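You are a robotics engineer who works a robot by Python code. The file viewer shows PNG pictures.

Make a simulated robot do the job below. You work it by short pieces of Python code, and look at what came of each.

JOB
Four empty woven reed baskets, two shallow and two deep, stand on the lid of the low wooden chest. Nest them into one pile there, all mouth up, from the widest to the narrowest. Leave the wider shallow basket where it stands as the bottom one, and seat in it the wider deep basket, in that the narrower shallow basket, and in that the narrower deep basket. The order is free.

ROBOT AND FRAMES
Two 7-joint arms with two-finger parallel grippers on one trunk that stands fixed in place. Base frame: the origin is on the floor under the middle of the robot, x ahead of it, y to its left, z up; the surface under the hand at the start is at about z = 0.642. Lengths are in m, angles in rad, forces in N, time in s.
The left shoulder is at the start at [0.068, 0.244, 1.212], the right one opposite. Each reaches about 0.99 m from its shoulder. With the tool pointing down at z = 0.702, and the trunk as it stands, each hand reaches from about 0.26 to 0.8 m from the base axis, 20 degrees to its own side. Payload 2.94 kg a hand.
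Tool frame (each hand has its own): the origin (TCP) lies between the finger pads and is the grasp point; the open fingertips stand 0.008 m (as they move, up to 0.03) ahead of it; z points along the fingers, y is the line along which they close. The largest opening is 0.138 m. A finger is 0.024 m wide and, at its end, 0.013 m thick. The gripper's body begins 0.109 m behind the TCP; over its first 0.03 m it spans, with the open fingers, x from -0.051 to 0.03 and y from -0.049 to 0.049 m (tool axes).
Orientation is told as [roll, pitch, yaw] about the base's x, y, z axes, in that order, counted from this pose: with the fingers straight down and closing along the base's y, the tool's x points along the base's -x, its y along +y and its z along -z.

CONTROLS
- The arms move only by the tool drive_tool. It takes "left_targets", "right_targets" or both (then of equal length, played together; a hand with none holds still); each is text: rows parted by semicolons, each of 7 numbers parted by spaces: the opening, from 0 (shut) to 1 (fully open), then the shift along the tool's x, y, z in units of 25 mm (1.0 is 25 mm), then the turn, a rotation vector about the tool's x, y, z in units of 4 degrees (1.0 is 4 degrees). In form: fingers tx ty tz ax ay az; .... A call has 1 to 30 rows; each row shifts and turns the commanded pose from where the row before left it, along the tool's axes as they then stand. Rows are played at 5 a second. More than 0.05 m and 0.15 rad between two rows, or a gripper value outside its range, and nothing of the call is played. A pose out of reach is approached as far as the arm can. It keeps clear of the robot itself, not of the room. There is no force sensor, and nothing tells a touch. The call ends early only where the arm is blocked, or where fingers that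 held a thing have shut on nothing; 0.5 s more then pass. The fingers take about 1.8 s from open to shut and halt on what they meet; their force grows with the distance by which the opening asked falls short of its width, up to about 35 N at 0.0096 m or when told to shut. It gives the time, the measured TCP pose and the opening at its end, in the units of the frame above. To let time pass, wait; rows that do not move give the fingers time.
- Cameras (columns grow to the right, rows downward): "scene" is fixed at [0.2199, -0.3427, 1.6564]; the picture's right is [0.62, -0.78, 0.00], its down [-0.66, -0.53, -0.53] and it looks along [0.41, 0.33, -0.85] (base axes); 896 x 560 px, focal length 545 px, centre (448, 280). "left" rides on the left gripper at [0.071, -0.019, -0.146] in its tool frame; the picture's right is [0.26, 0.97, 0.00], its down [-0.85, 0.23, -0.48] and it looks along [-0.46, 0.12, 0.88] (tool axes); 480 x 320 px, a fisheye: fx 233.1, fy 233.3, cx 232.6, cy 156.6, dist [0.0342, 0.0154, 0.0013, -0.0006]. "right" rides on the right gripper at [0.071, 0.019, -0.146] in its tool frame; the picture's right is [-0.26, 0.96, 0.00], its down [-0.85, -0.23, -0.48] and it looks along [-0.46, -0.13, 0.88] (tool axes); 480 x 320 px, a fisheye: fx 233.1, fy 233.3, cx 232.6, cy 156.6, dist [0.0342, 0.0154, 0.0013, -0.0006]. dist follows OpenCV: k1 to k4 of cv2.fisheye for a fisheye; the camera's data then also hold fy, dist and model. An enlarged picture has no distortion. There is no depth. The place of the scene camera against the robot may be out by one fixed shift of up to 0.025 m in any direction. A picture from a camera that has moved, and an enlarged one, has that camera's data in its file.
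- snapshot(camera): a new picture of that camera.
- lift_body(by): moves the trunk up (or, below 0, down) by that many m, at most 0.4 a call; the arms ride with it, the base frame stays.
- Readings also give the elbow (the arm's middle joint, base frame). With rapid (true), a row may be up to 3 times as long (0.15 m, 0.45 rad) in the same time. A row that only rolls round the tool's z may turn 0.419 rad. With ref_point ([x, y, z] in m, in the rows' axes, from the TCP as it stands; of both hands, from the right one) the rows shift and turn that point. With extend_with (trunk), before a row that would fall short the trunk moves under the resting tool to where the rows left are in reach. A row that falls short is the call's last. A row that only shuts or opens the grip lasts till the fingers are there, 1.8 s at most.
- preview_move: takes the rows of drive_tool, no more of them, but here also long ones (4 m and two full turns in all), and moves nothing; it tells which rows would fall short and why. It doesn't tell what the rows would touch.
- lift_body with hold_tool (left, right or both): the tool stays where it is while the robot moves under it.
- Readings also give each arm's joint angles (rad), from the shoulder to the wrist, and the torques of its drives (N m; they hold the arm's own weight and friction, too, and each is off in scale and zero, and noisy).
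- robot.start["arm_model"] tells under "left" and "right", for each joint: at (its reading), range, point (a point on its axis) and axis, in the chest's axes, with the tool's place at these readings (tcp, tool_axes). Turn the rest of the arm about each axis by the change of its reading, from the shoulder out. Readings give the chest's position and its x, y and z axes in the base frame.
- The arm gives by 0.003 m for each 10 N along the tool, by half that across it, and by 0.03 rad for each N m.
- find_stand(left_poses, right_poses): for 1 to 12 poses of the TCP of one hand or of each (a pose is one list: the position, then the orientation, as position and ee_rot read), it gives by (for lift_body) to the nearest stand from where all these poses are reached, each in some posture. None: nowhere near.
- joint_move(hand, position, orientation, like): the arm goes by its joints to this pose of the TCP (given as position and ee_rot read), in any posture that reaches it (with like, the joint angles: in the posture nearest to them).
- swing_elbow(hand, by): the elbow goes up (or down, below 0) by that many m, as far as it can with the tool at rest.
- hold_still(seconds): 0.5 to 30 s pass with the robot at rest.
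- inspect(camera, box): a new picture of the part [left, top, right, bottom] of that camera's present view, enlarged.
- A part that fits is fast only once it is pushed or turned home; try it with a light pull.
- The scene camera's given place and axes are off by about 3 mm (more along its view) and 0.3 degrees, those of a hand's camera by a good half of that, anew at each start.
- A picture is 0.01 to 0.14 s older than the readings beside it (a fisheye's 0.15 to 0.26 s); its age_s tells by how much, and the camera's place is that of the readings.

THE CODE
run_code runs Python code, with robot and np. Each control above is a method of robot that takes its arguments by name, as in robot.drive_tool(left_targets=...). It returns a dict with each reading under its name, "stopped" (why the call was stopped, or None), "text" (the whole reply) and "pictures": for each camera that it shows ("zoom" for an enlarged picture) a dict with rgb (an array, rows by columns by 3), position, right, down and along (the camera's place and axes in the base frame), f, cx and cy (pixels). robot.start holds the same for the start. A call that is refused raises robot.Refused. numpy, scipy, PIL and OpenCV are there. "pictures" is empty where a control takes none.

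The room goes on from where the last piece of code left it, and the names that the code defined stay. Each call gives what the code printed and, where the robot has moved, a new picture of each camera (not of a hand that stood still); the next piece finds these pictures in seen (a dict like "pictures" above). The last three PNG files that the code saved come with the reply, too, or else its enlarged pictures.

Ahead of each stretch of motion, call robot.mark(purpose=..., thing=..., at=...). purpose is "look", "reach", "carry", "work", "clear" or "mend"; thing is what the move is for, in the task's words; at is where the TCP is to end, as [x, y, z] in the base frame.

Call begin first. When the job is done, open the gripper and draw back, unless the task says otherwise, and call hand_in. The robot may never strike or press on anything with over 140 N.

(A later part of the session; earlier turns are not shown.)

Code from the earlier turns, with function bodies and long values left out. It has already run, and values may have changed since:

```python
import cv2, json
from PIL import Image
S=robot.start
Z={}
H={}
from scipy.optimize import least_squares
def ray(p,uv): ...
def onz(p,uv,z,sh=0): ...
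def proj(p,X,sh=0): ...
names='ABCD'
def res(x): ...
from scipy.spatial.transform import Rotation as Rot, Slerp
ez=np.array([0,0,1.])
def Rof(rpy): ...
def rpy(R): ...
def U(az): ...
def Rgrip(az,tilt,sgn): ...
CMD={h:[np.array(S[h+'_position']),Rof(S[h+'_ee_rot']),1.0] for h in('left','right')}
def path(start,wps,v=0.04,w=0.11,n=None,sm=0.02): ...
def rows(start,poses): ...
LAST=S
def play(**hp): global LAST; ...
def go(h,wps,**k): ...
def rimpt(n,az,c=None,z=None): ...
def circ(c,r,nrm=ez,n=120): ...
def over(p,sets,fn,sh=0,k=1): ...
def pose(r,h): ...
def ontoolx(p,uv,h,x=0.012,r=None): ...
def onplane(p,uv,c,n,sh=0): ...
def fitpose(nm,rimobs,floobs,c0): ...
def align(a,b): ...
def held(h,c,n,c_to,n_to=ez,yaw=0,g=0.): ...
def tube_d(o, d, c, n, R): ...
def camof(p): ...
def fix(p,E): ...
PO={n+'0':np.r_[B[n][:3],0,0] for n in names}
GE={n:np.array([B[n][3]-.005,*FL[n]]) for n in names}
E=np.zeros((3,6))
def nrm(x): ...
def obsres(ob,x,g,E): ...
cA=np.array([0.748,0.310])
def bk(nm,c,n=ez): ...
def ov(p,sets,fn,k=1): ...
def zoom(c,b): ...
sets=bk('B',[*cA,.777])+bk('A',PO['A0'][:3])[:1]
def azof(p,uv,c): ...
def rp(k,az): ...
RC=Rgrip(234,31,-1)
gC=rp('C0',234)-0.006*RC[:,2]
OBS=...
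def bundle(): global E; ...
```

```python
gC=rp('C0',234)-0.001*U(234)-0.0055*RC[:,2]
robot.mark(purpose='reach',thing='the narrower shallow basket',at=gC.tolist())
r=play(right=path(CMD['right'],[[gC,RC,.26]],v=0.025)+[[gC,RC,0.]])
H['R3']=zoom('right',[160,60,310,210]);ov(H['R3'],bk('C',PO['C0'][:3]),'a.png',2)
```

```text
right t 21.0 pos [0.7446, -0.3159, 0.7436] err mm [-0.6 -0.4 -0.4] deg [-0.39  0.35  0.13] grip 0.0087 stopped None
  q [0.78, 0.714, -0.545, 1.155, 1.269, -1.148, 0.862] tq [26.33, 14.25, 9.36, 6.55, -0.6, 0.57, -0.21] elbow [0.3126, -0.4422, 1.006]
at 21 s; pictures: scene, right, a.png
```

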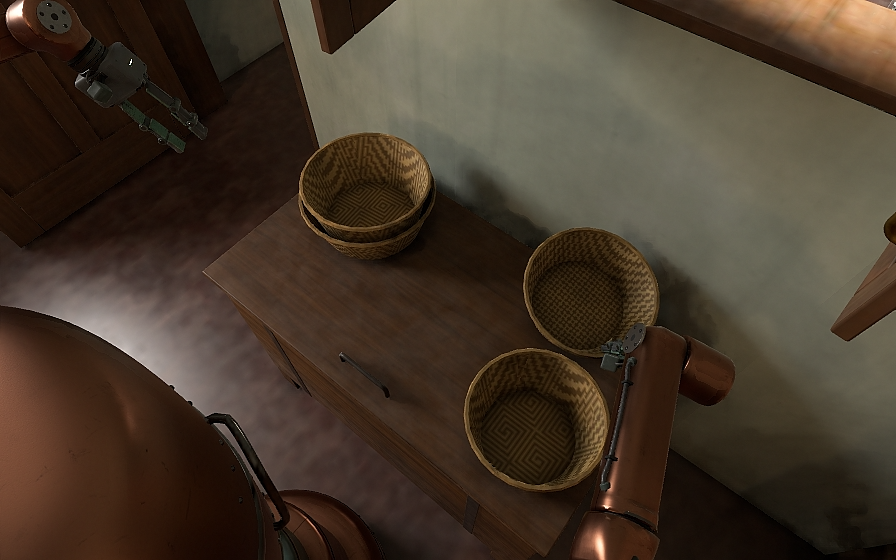

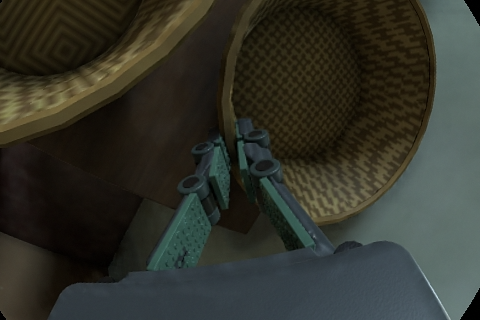

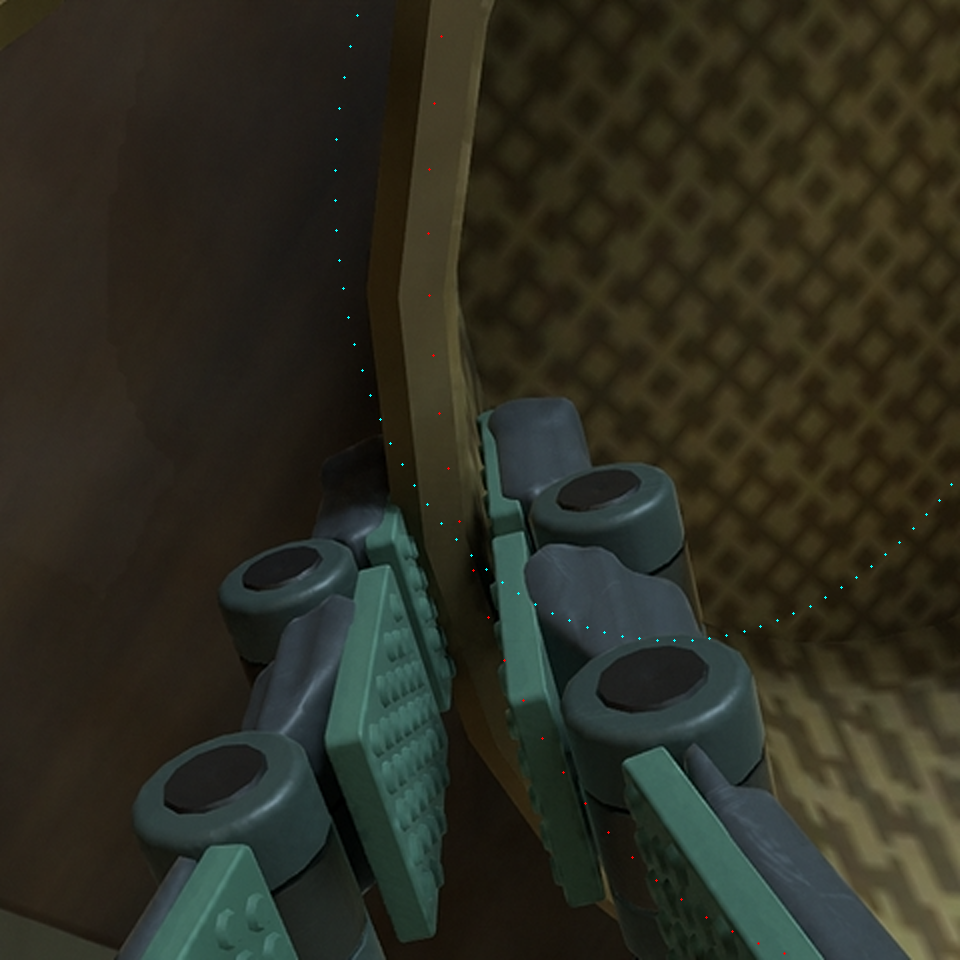

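```python
H['R4']=zoom('right',[200,0,450,240]);ov(H['R4'],[],'a.png',2)
H['S10']=zoom('scene',[505,215,675,365]);ov(H['S10'],[],'b.png')
```

```text
at 21 s; pictures: a.png, b.png
```

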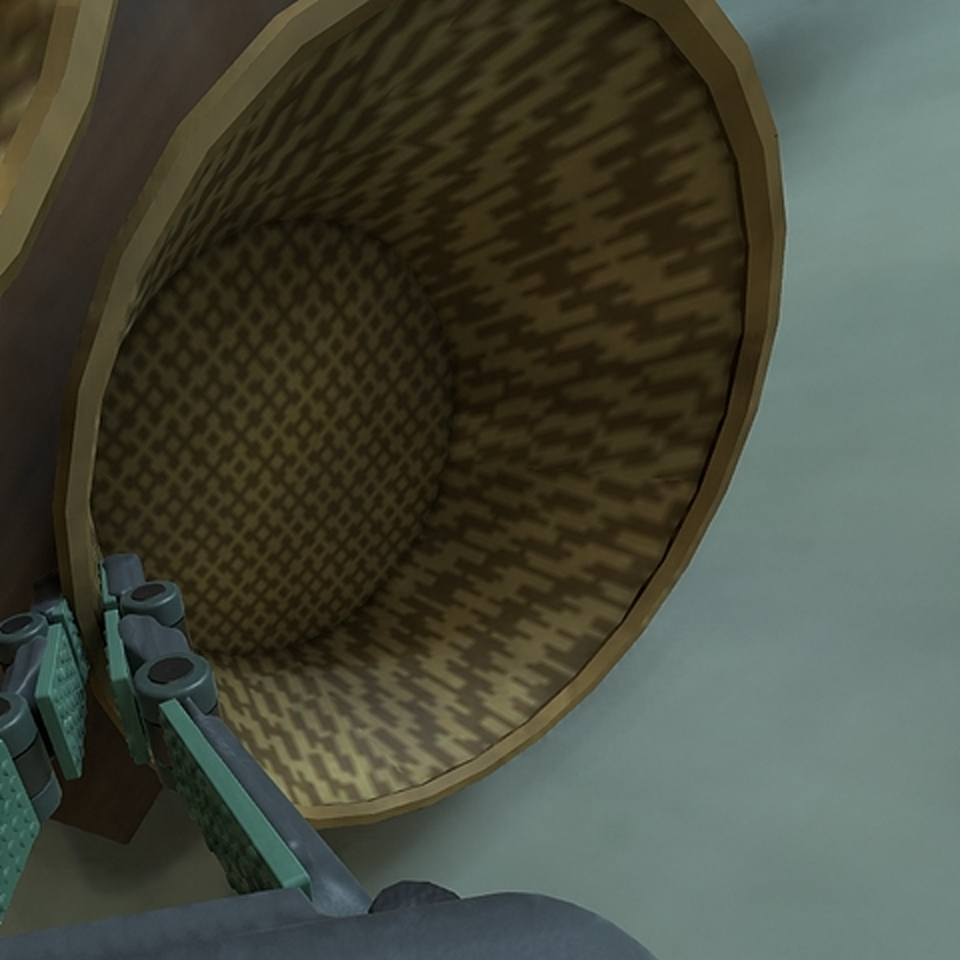

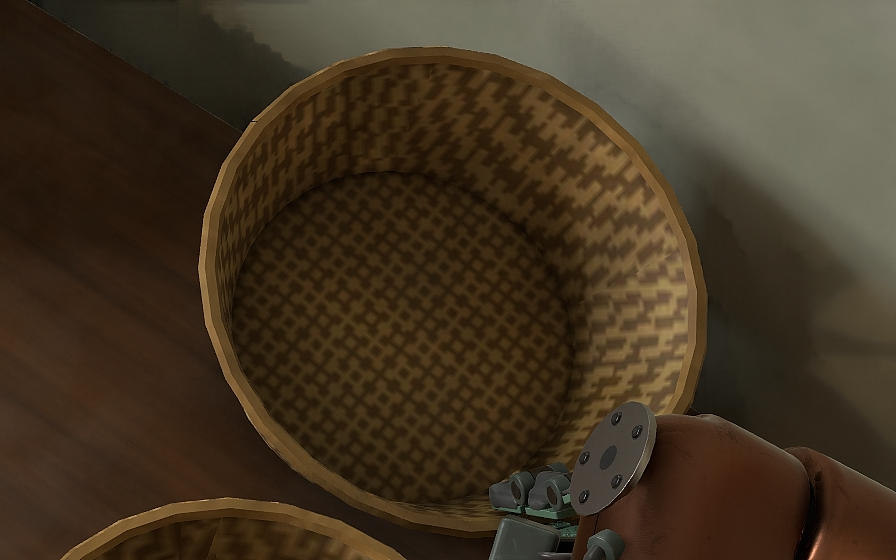

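```python
def fit1(key,obs,x0):
    nm=key[0];obs=[(key,nm,*o) for o in obs]
    W=[1/np.hypot(0.8,1500*np.linalg.norm(o[3]['position']-np.array(x0[:3]))/o[3]['f']) for o in obs]
    f=least_squares(lambda x:np.concatenate([w*obsres(o,x,GE[nm],E) for w,o in zip(W,obs)]),np.r_[x0[:3],0,0],loss='soft_l1',x_scale=.01)
    n=nrm(f.x);print(key,f.x.round(4),'tilt',np.degrees(np.arccos(n[2])).round(1),'az',np.degrees(np.arctan2(n[1],n[0])).round(0),'rms',np.std(f.fun).round(2))
    return f.x[:3],n
oR4=np.array([(298,0),(240,55),(176,130),(108,250),(66,378),(55,490),(63,590),(317,828),(385,822),(465,792),(552,733),(636,645),(705,535),(755,420),(779,325),(787,225),(776,128),(749,50),(713,0)])/2
cC,nC=fit1('C1',[('rim',H['R4'],oR4),('rim',H['S10'],[(425,46),(360,54),(295,83),(250,122),(220,167),(203,217),(199,272),(207,330),(230,392),(270,450),(325,492),(385,523),(450,536),(490,53),(555,78),(615,118),(665,175),(697,240),(708,308),(701,370)]),
 ('flo',H['S10'],[(380,171),(320,185),(268,222),(238,280),(450,183),(510,222),(555,280),(572,345),(560,410)])],[.82,-.21,.76])
cP,nP=fit1('B3',[('rim',H['L9'],np.array([(205,0),(165,70),(133,165),(117,260),(116,360),(126,460),(148,560),(183,655),(228,740),(280,805),(345,855),(415,884),(480,890),(600,835),(650,778),(695,685),(718,585),(722,465),(712,345),(682,225),(636,108),(575,12)])/2),
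 ('rim',H['S9'],[(455,46),(395,53),(335,74),(278,108),(233,152),(208,200),(202,250),(520,51),(580,68),(632,100),(672,140),(693,190),(696,235),(683,282),(652,328),(600,372),(540,402),(470,416),(405,417),(345,406),(290,383),(245,345)]),
 ('flo',H['S9'],[(490,232),(430,238),(375,263),(330,305),(560,244),(615,283)])],[*cA,.777])
t,R=pose(LAST,'right');print('centre in tool',(R.T@(cC-t)).round(4),(R.T@nC).round(3))
X=(circ(cC,GE['C'][0],nC,720)-t)@R;print('bead in tool',X[np.linalg.norm(X,axis=1).argmin()].round(4))
```

```text
C1 [ 0.8189 -0.2158  0.7669 -0.1439 -0.1835] tilt 13.1 az -128.0 rms 0.66
B3 [ 0.7504  0.3092  0.7787  0.008  -0.0068] tilt 0.6 az -40.0 rms 0.52
centre in tool [-0.0015  0.1193  0.0431] [ 0.01   0.298 -0.954]
bead in tool [ 0.0003 -0.0024  0.0051]
at 21 s; pictures: none, as the robot has not moved
```

```python
print('B seam',azof(H['S9'],[(290,381)],cP),azof(H['L9'],[(313,54)],cP))
yw=-4.5
wa=held('right',cC,nC,[.817,-.205,.83],yaw=yw*.2);wb=held('right',cC,nC,[.792,-.04,.905],yaw=yw*.5);wc=held('right',cC,nC,[*cP[:2],.905],yaw=yw)
def tiltn(az,deg): return np.cos(np.radians(deg))*ez+np.sin(np.radians(deg))*U(az)
wd=held('right',cC,nC,cP+.023*ez+.002*U(49.5),tiltn(49.5,5.9),yaw=yw)
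ps=path(CMD['right'],[wa,wb,wc],v=0.035,w=0.08)
t=robot.preview_move(right_targets=rows(CMD['right'],ps+[wd]))['text'];print(len(ps),t)
if t.startswith('every'):
    robot.mark(purpose='carry',thing='the narrower shallow basket',at=wd[0].tolist())
    r=play(right=ps)
    sets=bk('C',[*cP[:2],.905])+bk('B',cP)[:1]+bk('A',PO['A0'][:3])[:1]
    H['R5']=zoom('right',[170,0,450,260]);ov(H['R5'],sets,'a.png',2)
    H['L10']=zoom('left',[30,0,220,150]);ov(H['L10'],sets,'b.png',2)
```

```text
B seam (array([184.5]), array([0.1414])) (array([186.2]), array([0.1392]))
21 every row is in reach
right t 25.9 pos [0.6676, 0.2157, 0.9124] err mm [-0.1  1.6  1.6] deg [0.28 0.34 0.1 ] grip 0.0087 stopped None
  q [1.361, -0.003, -0.909, 1.086, 0.956, -1.468, 1.897] tq [27.4, 4.83, 8.35, 5.43, -1.54, 0.45, -0.2] elbow [0.4056, -0.1318, 1.0973]
at 26 s; pictures: scene, right, a.png, b.png
```

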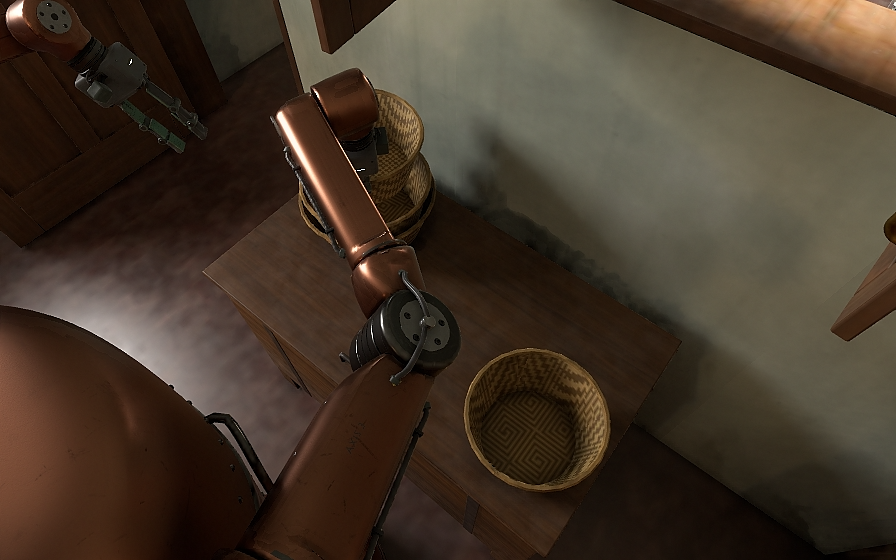

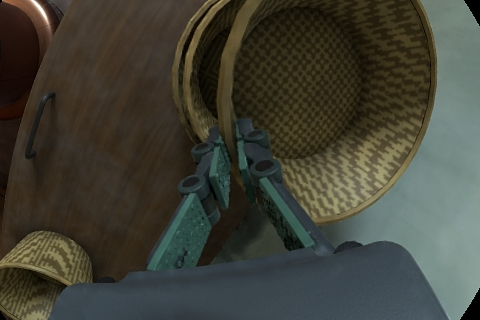

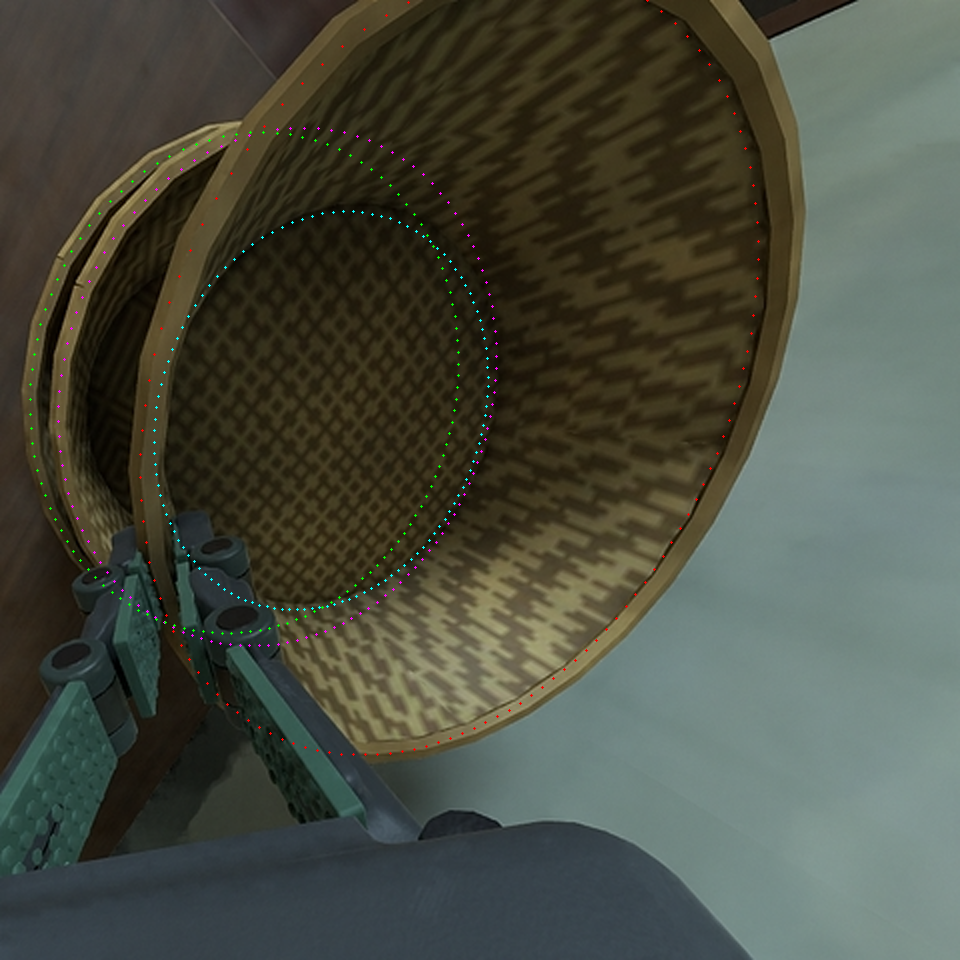

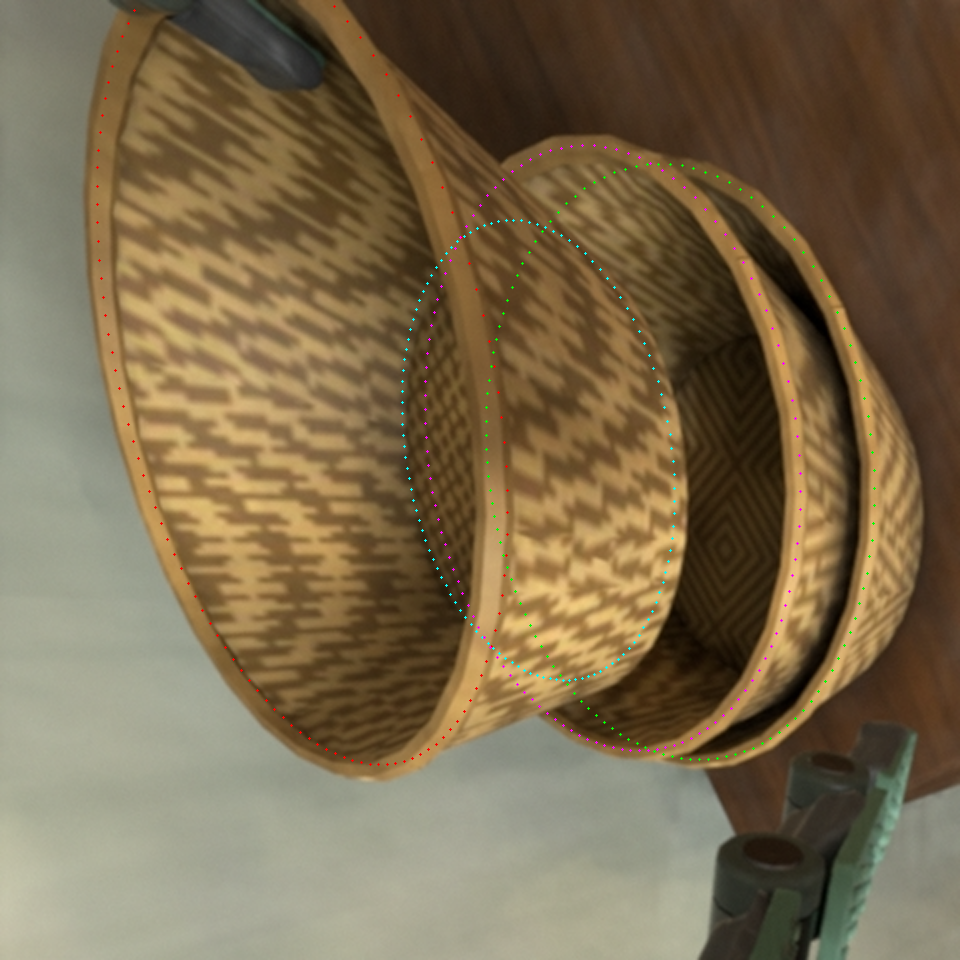

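```python
cC,nC=fit1('C2',[('rim',H['R5'],np.array([(335,17),(290,62),(241,122),(190,225),(153,322),(133,410),(130,480),(136,550),(440,752),(510,725),(580,678),(650,607),(712,522),(762,420),(795,310),(806,210),(795,115),(770,42),(742,0)])/2),
('rim',H['L10'],np.array([(113,12),(95,80),(84,190),(92,310),(117,440),(155,550),(203,645),(255,720),(312,765),(370,781),(420,765),(455,727),(490,650),(506,540),(503,410),(478,280),(435,160),(382,55),(340,0)])/2)],[*cP[:2],.905])
cP2,nP2=fit1('B3',[('rim',H['R5'],np.array([(215,135),(175,155),(135,188),(103,232),(75,285),(57,345),(51,410),(57,470),(78,535)])/2),
 ('rim',H['L10'],np.array([(502,160),(550,136),(605,135),(655,157),(705,195),(750,262),(782,340),(799,420),(803,500),(795,590),(772,665),(735,722),(690,753),(640,758),(590,745),(545,718)])/2),
 ('rim',H['S9'],[(455,46),(395,53),(335,74),(278,108),(233,152),(208,200),(202,250),(520,51),(580,68),(632,100),(672,140),(693,190),(696,235),(683,282),(652,328),(600,372),(540,402),(470,416),(405,417),(345,406),(290,383),(245,345)])],[*cA,.777])
t,R=pose(LAST,'right');print('centre in tool',(R.T@(cC-t)).round(4),(R.T@nC).round(3))
X=(circ(cC,GE['C'][0],nC,720)-t)@R;print('bead in tool',X[np.linalg.norm(X,axis=1).argmin()].round(4))
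def heldm(h,c,n,c_to,n_to=ez,yaw=0,g=0.):
    t,R=pose(LAST,h)
    Q=align(ez,np.array(n_to))@Rot.from_euler('z',yaw,degrees=True).as_matrix()@align(n,ez)
    return [np.array(c_to)+Q@(t-c),Q@R,g]
wd=heldm('right',cC,nC,cP2+.024*ez+.0015*U(49.5),tiltn(49.5,5.5))
print(wd[0],np.degrees(rpy(wd[1])),'tip corner',(wd[0]+wd[1]@[0,-.0174,.03]-cP2).round(4))
```

```text
C2 [ 0.7511  0.3105  0.9079  0.0058 -0.0293] tilt 1.7 az -79.0 rms 0.31
B3 [ 0.7507  0.3094  0.7781  0.0183 -0.0133] tilt 1.3 az -36.0 rms 0.5
centre in tool [-0.0021  0.1188  0.043 ] [-0.007  0.289 -0.957]
bead in tool [ 0.0002 -0.0032  0.0062]
[0.6689406  0.21690197 0.82096263] [ 11.31395426  -0.41751976 -40.4149808 ] tip corner [-0.0888 -0.1012  0.01  ]
at 26 s; pictures: none, as the robot has not moved
```

```python
cP=(cP+cP2)/2
nt=tiltn(49.5,5.5)+[.008,-.007,0];nt/=np.linalg.norm(nt)
wd=heldm('right',cC,nC,cP+.0235*ez+.0015*U(49.5),nt)
wm=heldm('right',cC,nC,cP+.065*ez+.002*U(49.5),tiltn(49.5,3))
robot.mark(purpose='carry',thing='the narrower shallow basket',at=wd[0].tolist())
r=go('right',[wm,wd],v=0.016)
sets=bk('C',cP+.0235*ez+.0015*U(49.5),nt)+bk('B',cP)[:1]+bk('A',PO['A0'][:3])[:1]
H['R6']=zoom('right',[170,0,450,260]);ov(H['R6'],sets,'a.png',2)
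H['L11']=zoom('left',[70,0,220,130]);ov(H['L11'],sets,'b.png',2)
H['S11']=zoom('scene',[340,115,450,250]);ov(H['S11'],sets,'c.png')
```

```text
right t 28.0 pos [0.6695, 0.2179, 0.8196] err mm [ 0.6  1.2 -1.2] deg [ 0.09 -0.02  0.17] grip 0.0087 stopped None
  q [1.386, -0.168, -0.974, 0.684, 0.984, -1.349, 1.74] tq [27.37, 3.33, 5.73, 4.77, -1.37, 0.4, -0.26] elbow [0.38, -0.0705, 1.0953]
at 28 s; pictures: scene, right, a.png, b.png, c.png
```

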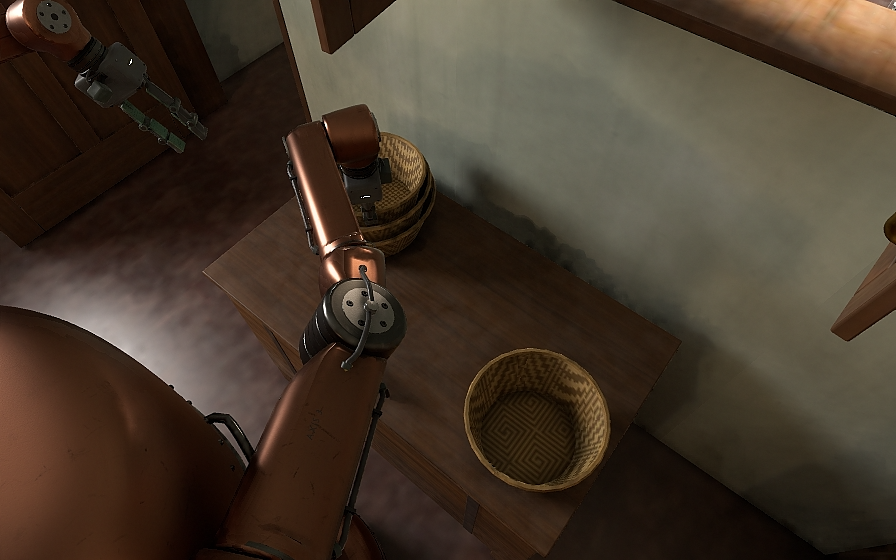

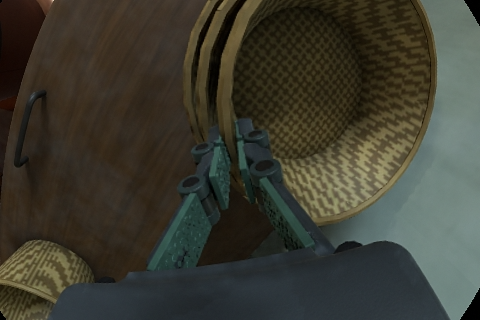

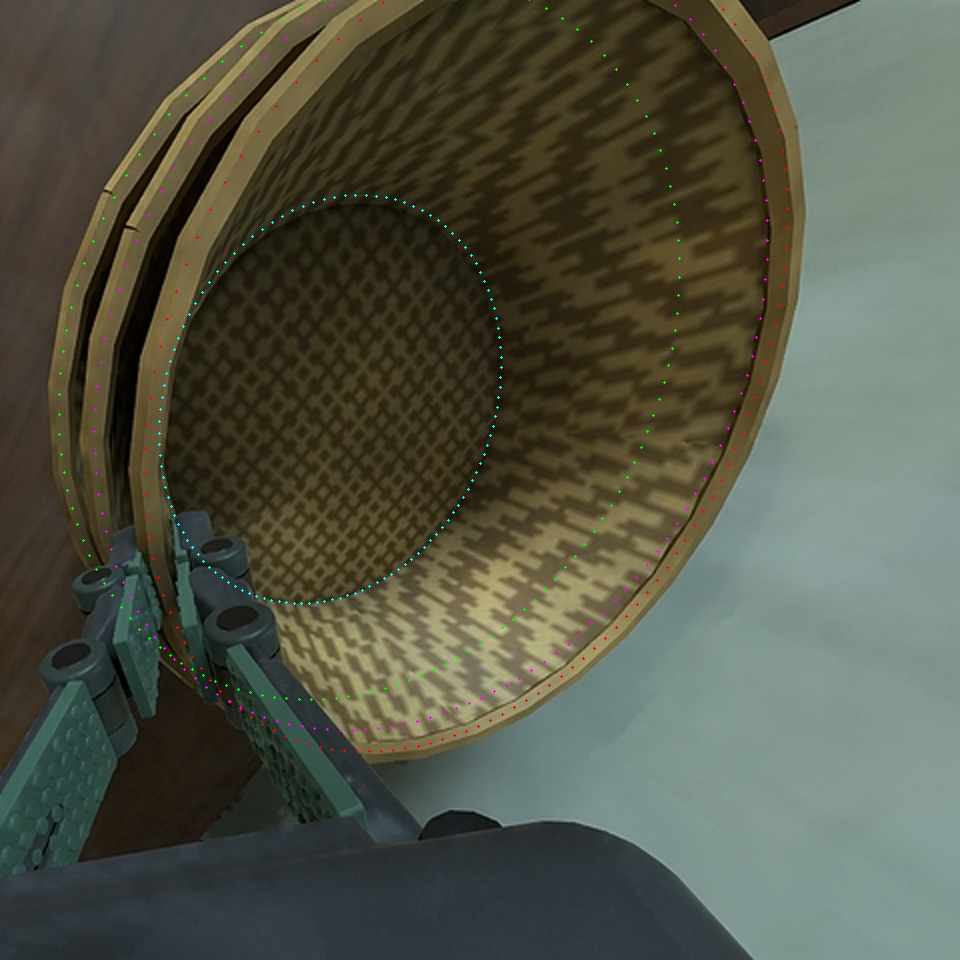

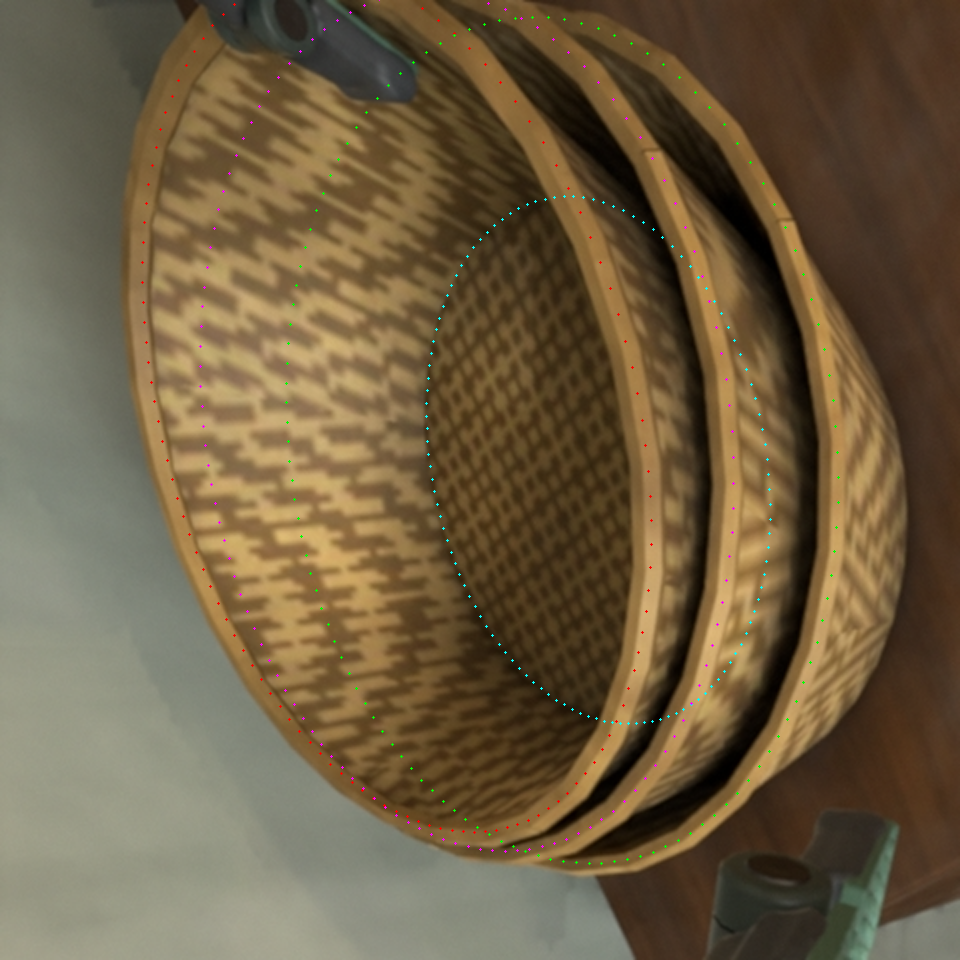

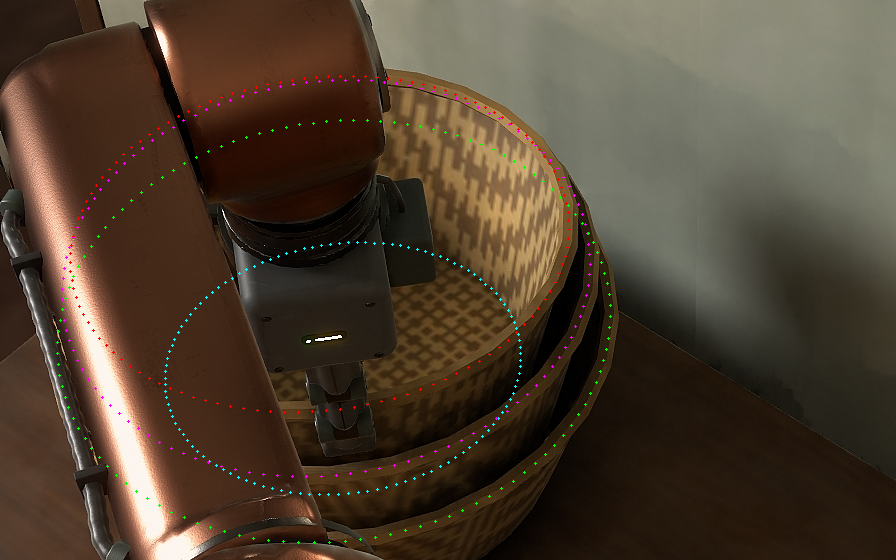

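```python
p0,Rr,_=CMD['right']
robot.mark(purpose='clear',thing='the narrower shallow basket',at=(p0+.003*ez).tolist())
r=play(right=[[p0+dz*ez,Rr,g] for dz,g in [(0,.09),(.001,.13),(.002,.18),(.003,.25)]])
sets=bk('C',cP+.007*ez)+bk('B',cP)[:1]+bk('A',PO['A0'][:3])[:1]
H['R7']=zoom('right',[170,0,450,260]);ov(H['R7'],sets,'a.png',2)
H['L12']=zoom('left',[70,0,220,130]);ov(H['L12'],sets,'b.png',2)
```

```text
right t 29.3 pos [0.6688, 0.2177, 0.8224] err mm [-0.1  1.  -1.4] deg [-0.13  0.08  0.05] grip 0.0343 stopped None
  q [1.395, -0.173, -0.97, 0.675, 0.988, -1.356, 1.737] tq [25.59, 4.59, 5.34, 5.22, -1.31, -0.02, -0.17] elbow [0.3798, -0.0712, 1.0958]
at 29 s; pictures: scene, right, a.png, b.png
```

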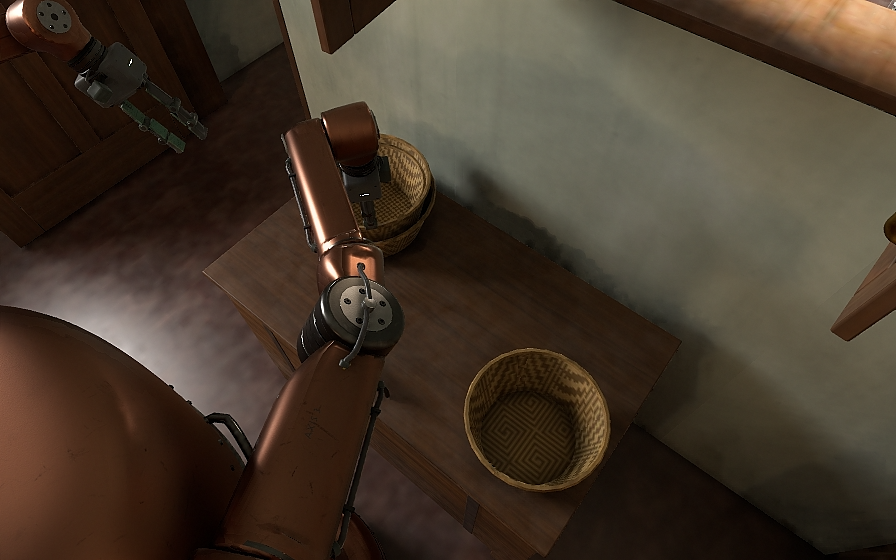

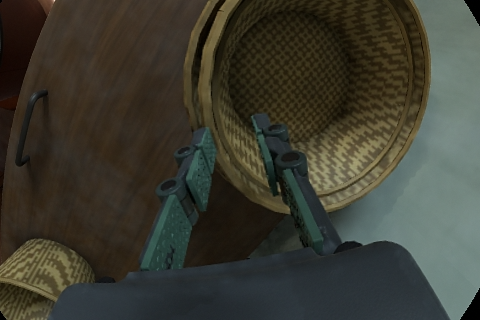

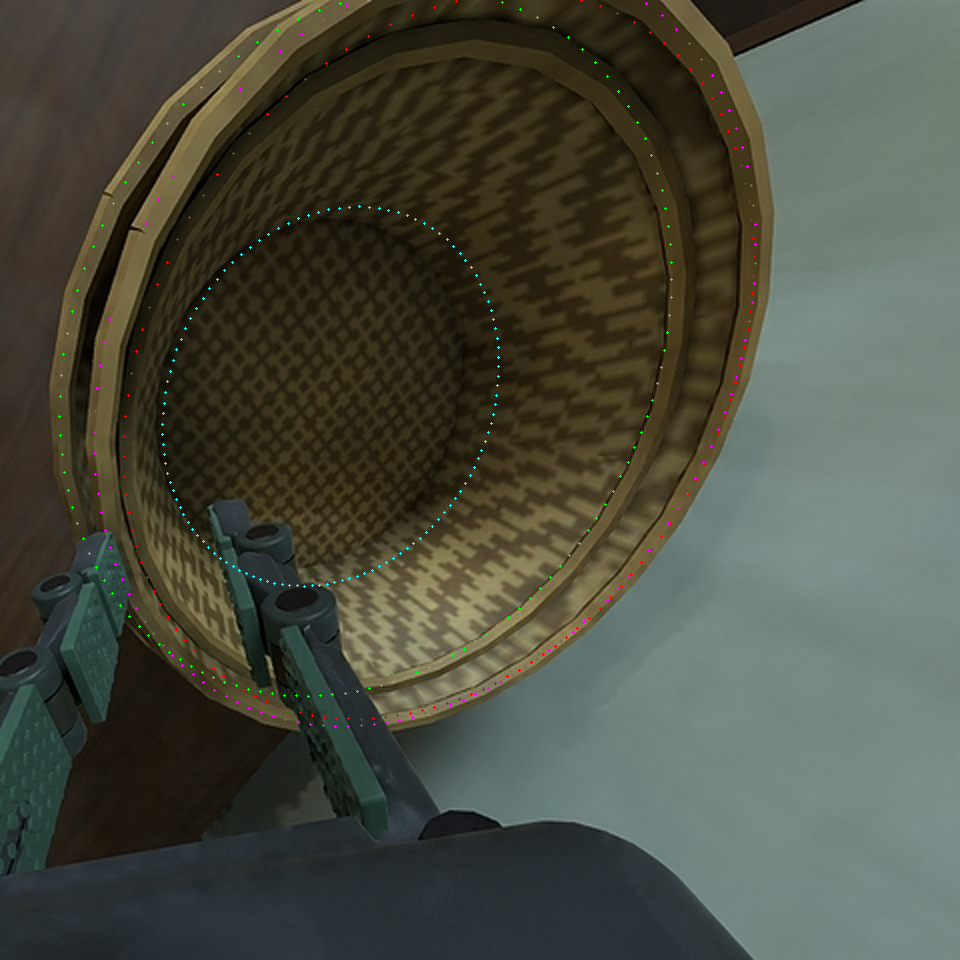

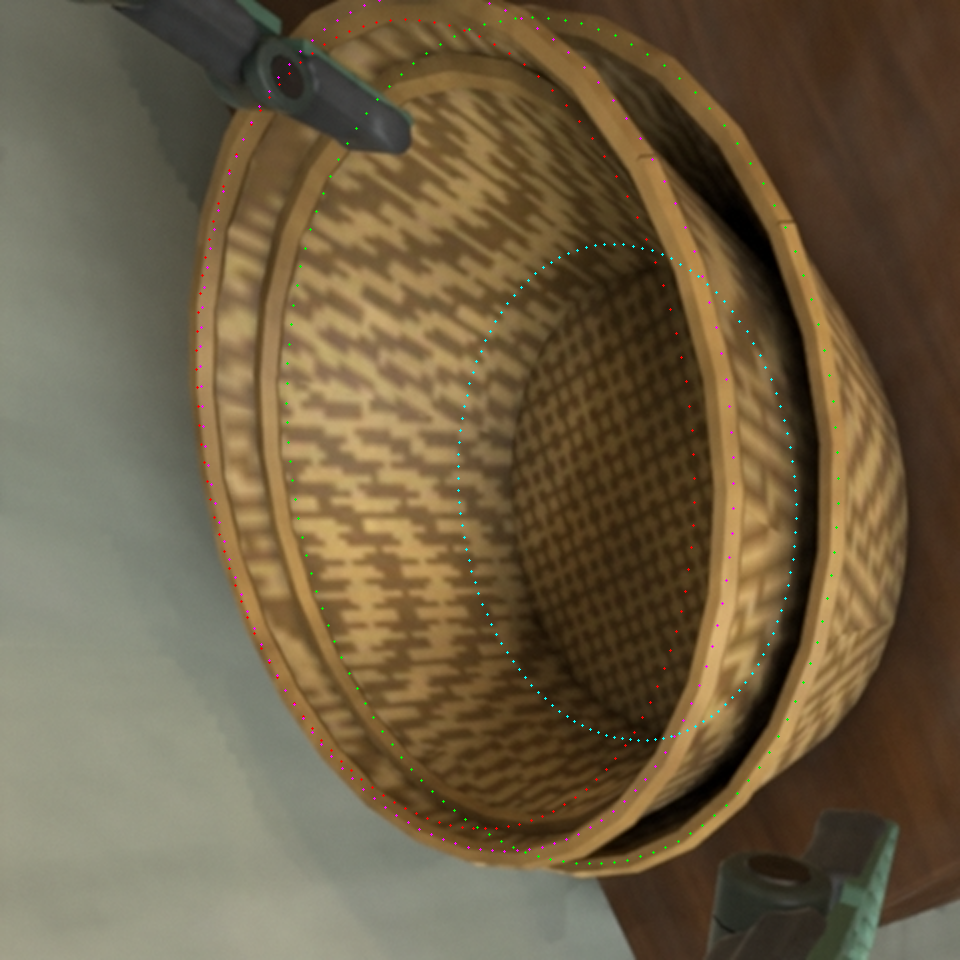

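```python
cC3,nC3=fit1('C3',[('in',H['R7'],np.array([(465,57),(535,68),(595,103),(638,155),(662,225),(668,300),(657,380),(625,470),(572,555),(510,620),(440,668),(380,687),(400,64),(330,88),(270,130),(215,192),(170,275),(143,370),(133,450),(142,530),(175,600)])/2),
('in',H['L12'],np.array([(465,72),(415,95),(335,180),(305,232),(285,310),(278,400),(288,490),(310,575),(345,660),(395,742),(450,795),(510,820)])/2),
('flo',H['L12'],np.array([(660,268),(600,288),(550,340),(520,410),(512,480),(525,570),(560,650),(610,708)])/2)],cP-.025*ez)
cP3,nP3=fit1('B4',[('rim',H['R7'],np.array([(275,25),(195,115),(130,228),(97,335),(85,435),(95,520),(165,655),(215,697),(410,729),(480,705),(550,663),(620,600),(685,520),(735,420),(767,310),(774,215),(762,120),(730,48)])/2),
('rim',H['L12'],np.array([(230,125),(200,215),(189,330),(197,460),(222,570),(262,675),(315,755),(375,815),(445,855),(520,866),(575,855),(635,815),(685,750),(720,660),(740,550),(742,440),(730,350),(703,255),(657,153),(600,70),(545,20)])/2)],cP)
```

```text
C3 [ 0.7509  0.3102  0.7616  0.0215 -0.0053] tilt 1.3 az -14.0 rms 1.21
B4 [0.7518 0.3108 0.779  0.0145 0.0047] tilt 0.9 az 18.0 rms 0.33
at 29 s; pictures: none, as the robot has not moved
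```

```python
c1_=np.array([0.8189,-0.2158,0.7669]);n1_=nrm([0,0,0,-0.1439,-0.1835])
for p,uv in [(H['S10'],[(250,122)]),(H['R4'],[(388,67)])]:
    P=onplane(fix(p,E),uv,c1_,n1_)[0]-c1_;Q=align(n1_,ez);P=Q@P;G=Q@(np.array([0.7446,-0.3159,0.7436])-c1_)
    print('C seam az',np.degrees(np.arctan2(P[1],P[0]))%360,'grip az',np.degrees(np.arctan2(G[1],G[0]))%360)
RD=Rgrip(234,14,-1);gD=rp('D0',234)-0.002*U(234)-0.009*RD[:,2]
p0,Rr,_=CMD['right']
ps=path(CMD['right'],[[p0+[-.015,-.025,.04],Rr,.3],[np.array([.53,-.2,.875]),RD,.33],[gD-0.06*RD[:,2],RD,.33]],v=0.04)
print(len(ps),gD,robot.preview_move(right_targets=rows(CMD['right'],ps+[[gD,RD,.3],[gD+.17*ez,RD,.3],[p0+.12*ez,RD,.3],[p0+[.007,.007,-.015],Rgrip(229,14,-1),.3]]))['text'])
```

```text
C seam az 88.24861602645596 grip az 233.39067119778633
C seam az 85.7937967422252 grip az 233.39067119778633
19 [ 0.48002128 -0.36544231  0.77764284] every row is in reach
at 29 s; pictures: scene
```

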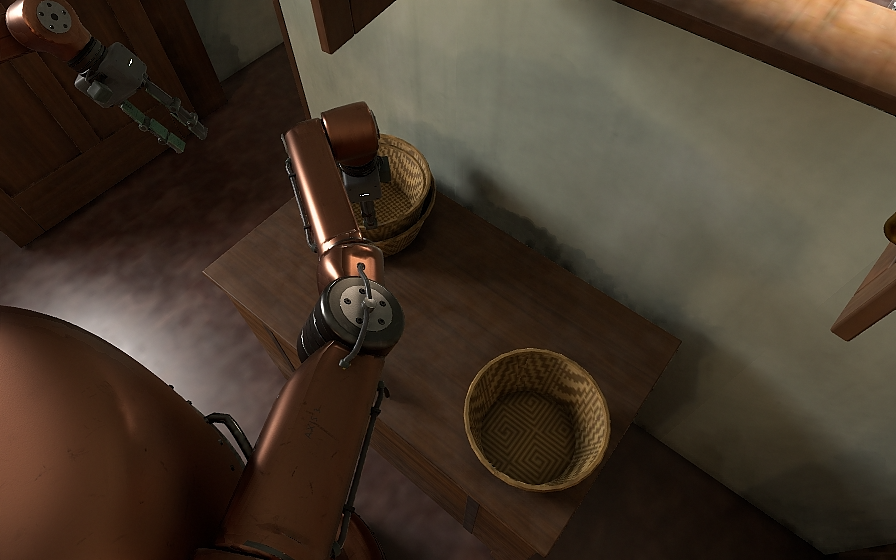

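```python
azD=213.75
RD=Rgrip(azD,13.5,-1);gD=rp('D0',azD)-0.002*U(azD)-0.009*RD[:,2]
ps=path(CMD['right'],[[p0+[-.012,-.02,.035],Rr,.28],[np.array([.49,-.22,.87]),RD,.33],[gD-0.055*RD[:,2],RD,.33]],v=0.04)
t=robot.preview_move(right_targets=rows(CMD['right'],ps+[[gD,RD,.3],[gD+.17*ez,RD,.3],[cP+.118*U(azD)+.17*ez,RD,.3],[cP+.118*U(azD)+.02*ez,RD,.3]]))['text'];print(t)
if t.startswith('every'):
    robot.mark(purpose='reach',thing='the narrower deep basket',at=gD.tolist())
    r=play(right=ps)
    H['R8']=zoom('right',[180,0,460,280]);ov(H['R8'],bk('D',PO['D0'][:3])+[[gD]],'a.png',2)
    H['S12']=zoom('scene',[285,120,450,268]);ov(H['S12'],bk('C',cC3,nC3)+bk('B',cP3,nP3)[:1]+bk('A',PO['A0'][:3])[:1],'b.png')
```

```text
every row is in reach
right t 33.8 pos [0.4801, -0.2488, 0.8657] err mm [39.4 93.9 34.6] deg [0.39 0.03 0.62] grip 0.0438 stopped stopped in row 17 (right hand): the arm was blocked; the commanded pose is now the measured one
  q [0.464, 0.991, -0.506, 2.372, 1.033, -1.674, 2.066] tq [14.35, 11.25, 9.18, 3.74, -1.45, 0.04, -0.17] elbow [0.2005, -0.5412, 1.0144]
at 34 s; pictures: scene, right, a.png, b.png
```

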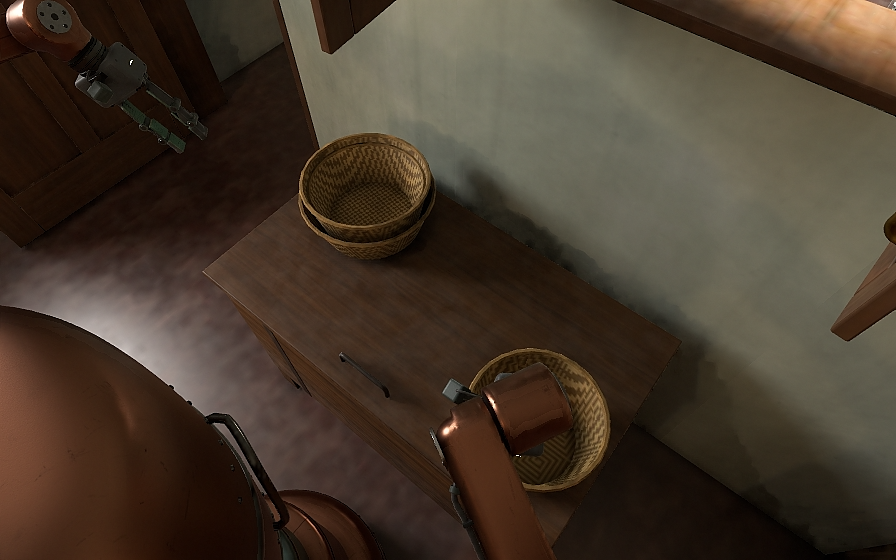

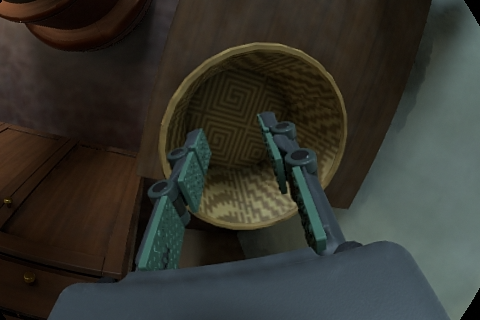

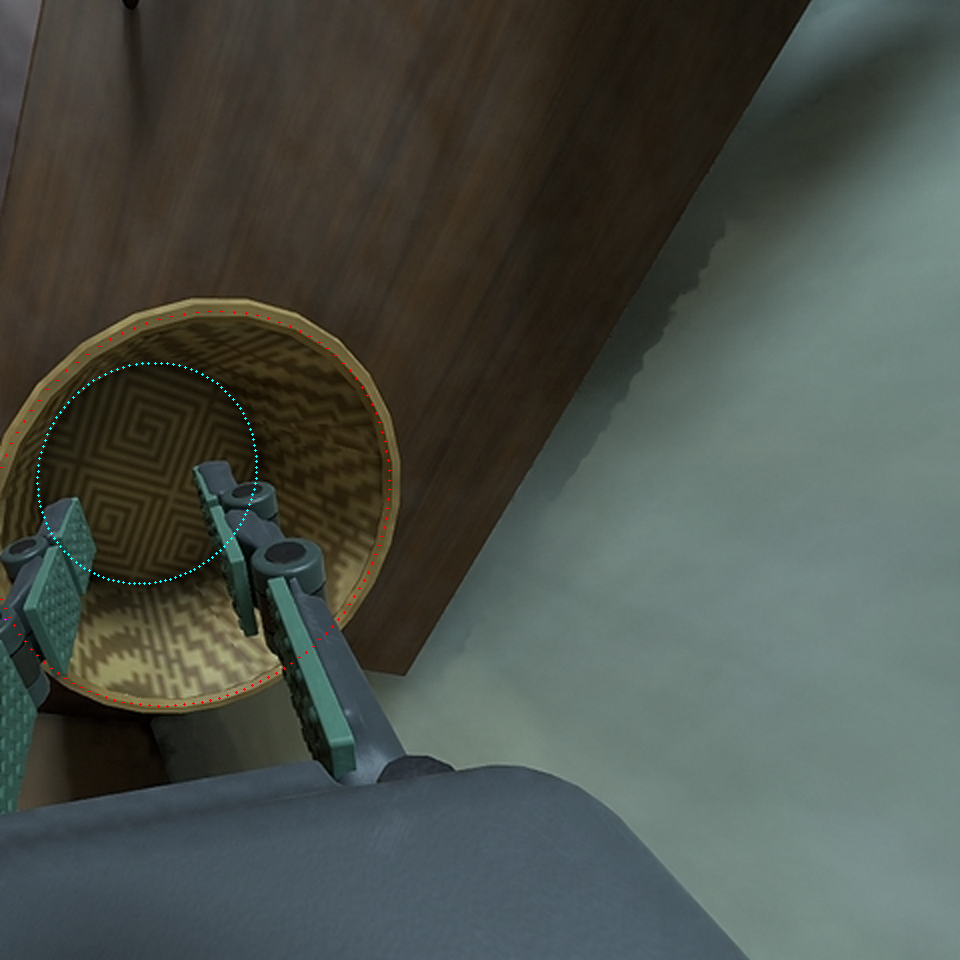

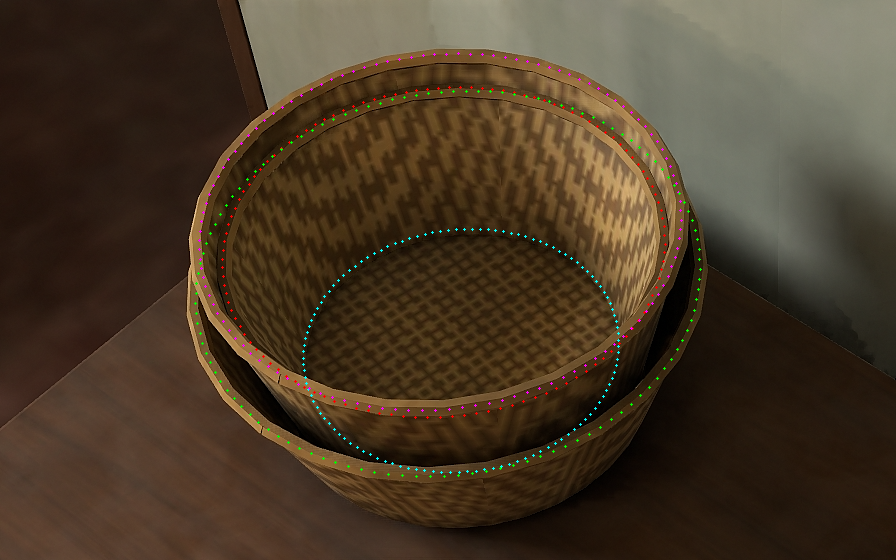

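```python
print(LAST['text'])
CMD['right']=[*pose(LAST,'right'),CMD['right'][2]]
H['Rg']=dict(seen['right'],hand=2)
H['R9']=zoom('right',[0,100,170,320]);ov(H['R9'],[],'a.png',2)
Image.fromarray(cv2.resize(np.clip(S['pictures']['right']['rgb']*1.8,0,255).astype('uint8'),None,fx=2,fy=2,interpolation=cv2.INTER_CUBIC)).save('b.png')
Image.fromarray(cv2.resize(np.clip(H['Rg']['rgb']*1.8,0,255).astype('uint8'),None,fx=2,fy=2,interpolation=cv2.INTER_CUBIC)).save('c.png')
```

```text
time: 33.8
left_position: [0.5322, 0.5592, 0.9311]
left_ee_rot: [-0.482, 0.053, 0.774]
left_grip_width: 0.0493
left_joint angles: [0.276, 1.58, -0.405, 1.325, -1.042, 1.161, -2.672]
left_joint torques: [11.24, 21.94, 12.96, -1.26, 1.51, -0.01, 0.12]
left_elbow: [0.1131, 0.6173, 1.1967]
right_position: [0.4801, -0.2488, 0.8657]
right_ee_rot: [0.239, 0.006, -0.971]
right_grip_width: 0.0438
right_joint angles: [0.464, 0.991, -0.506, 2.372, 1.033, -1.674, 2.066]
right_joint torques: [14.35, 11.25, 9.18, 3.74, -1.45, 0.04, -0.17]
right_elbow: [0.2005, -0.5412, 1.0144]
right joints allow a turn about the tool's z of: [1.047, -5.236]
trunk travel left (down, up): [-0.371, 0.363]
chest position: [0.027, -0.0001, 1.2004]
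chest axes: [[0.9974, -0.0007, -0.0722], [0.0007, 1.0, -0.0005], [0.0722, 0.0005, 0.9974]]
stopped in row 17 (right hand): the arm was blocked; the commanded pose is now the measured one
at 34 s; pictures: a.png, b.png, c.png
```

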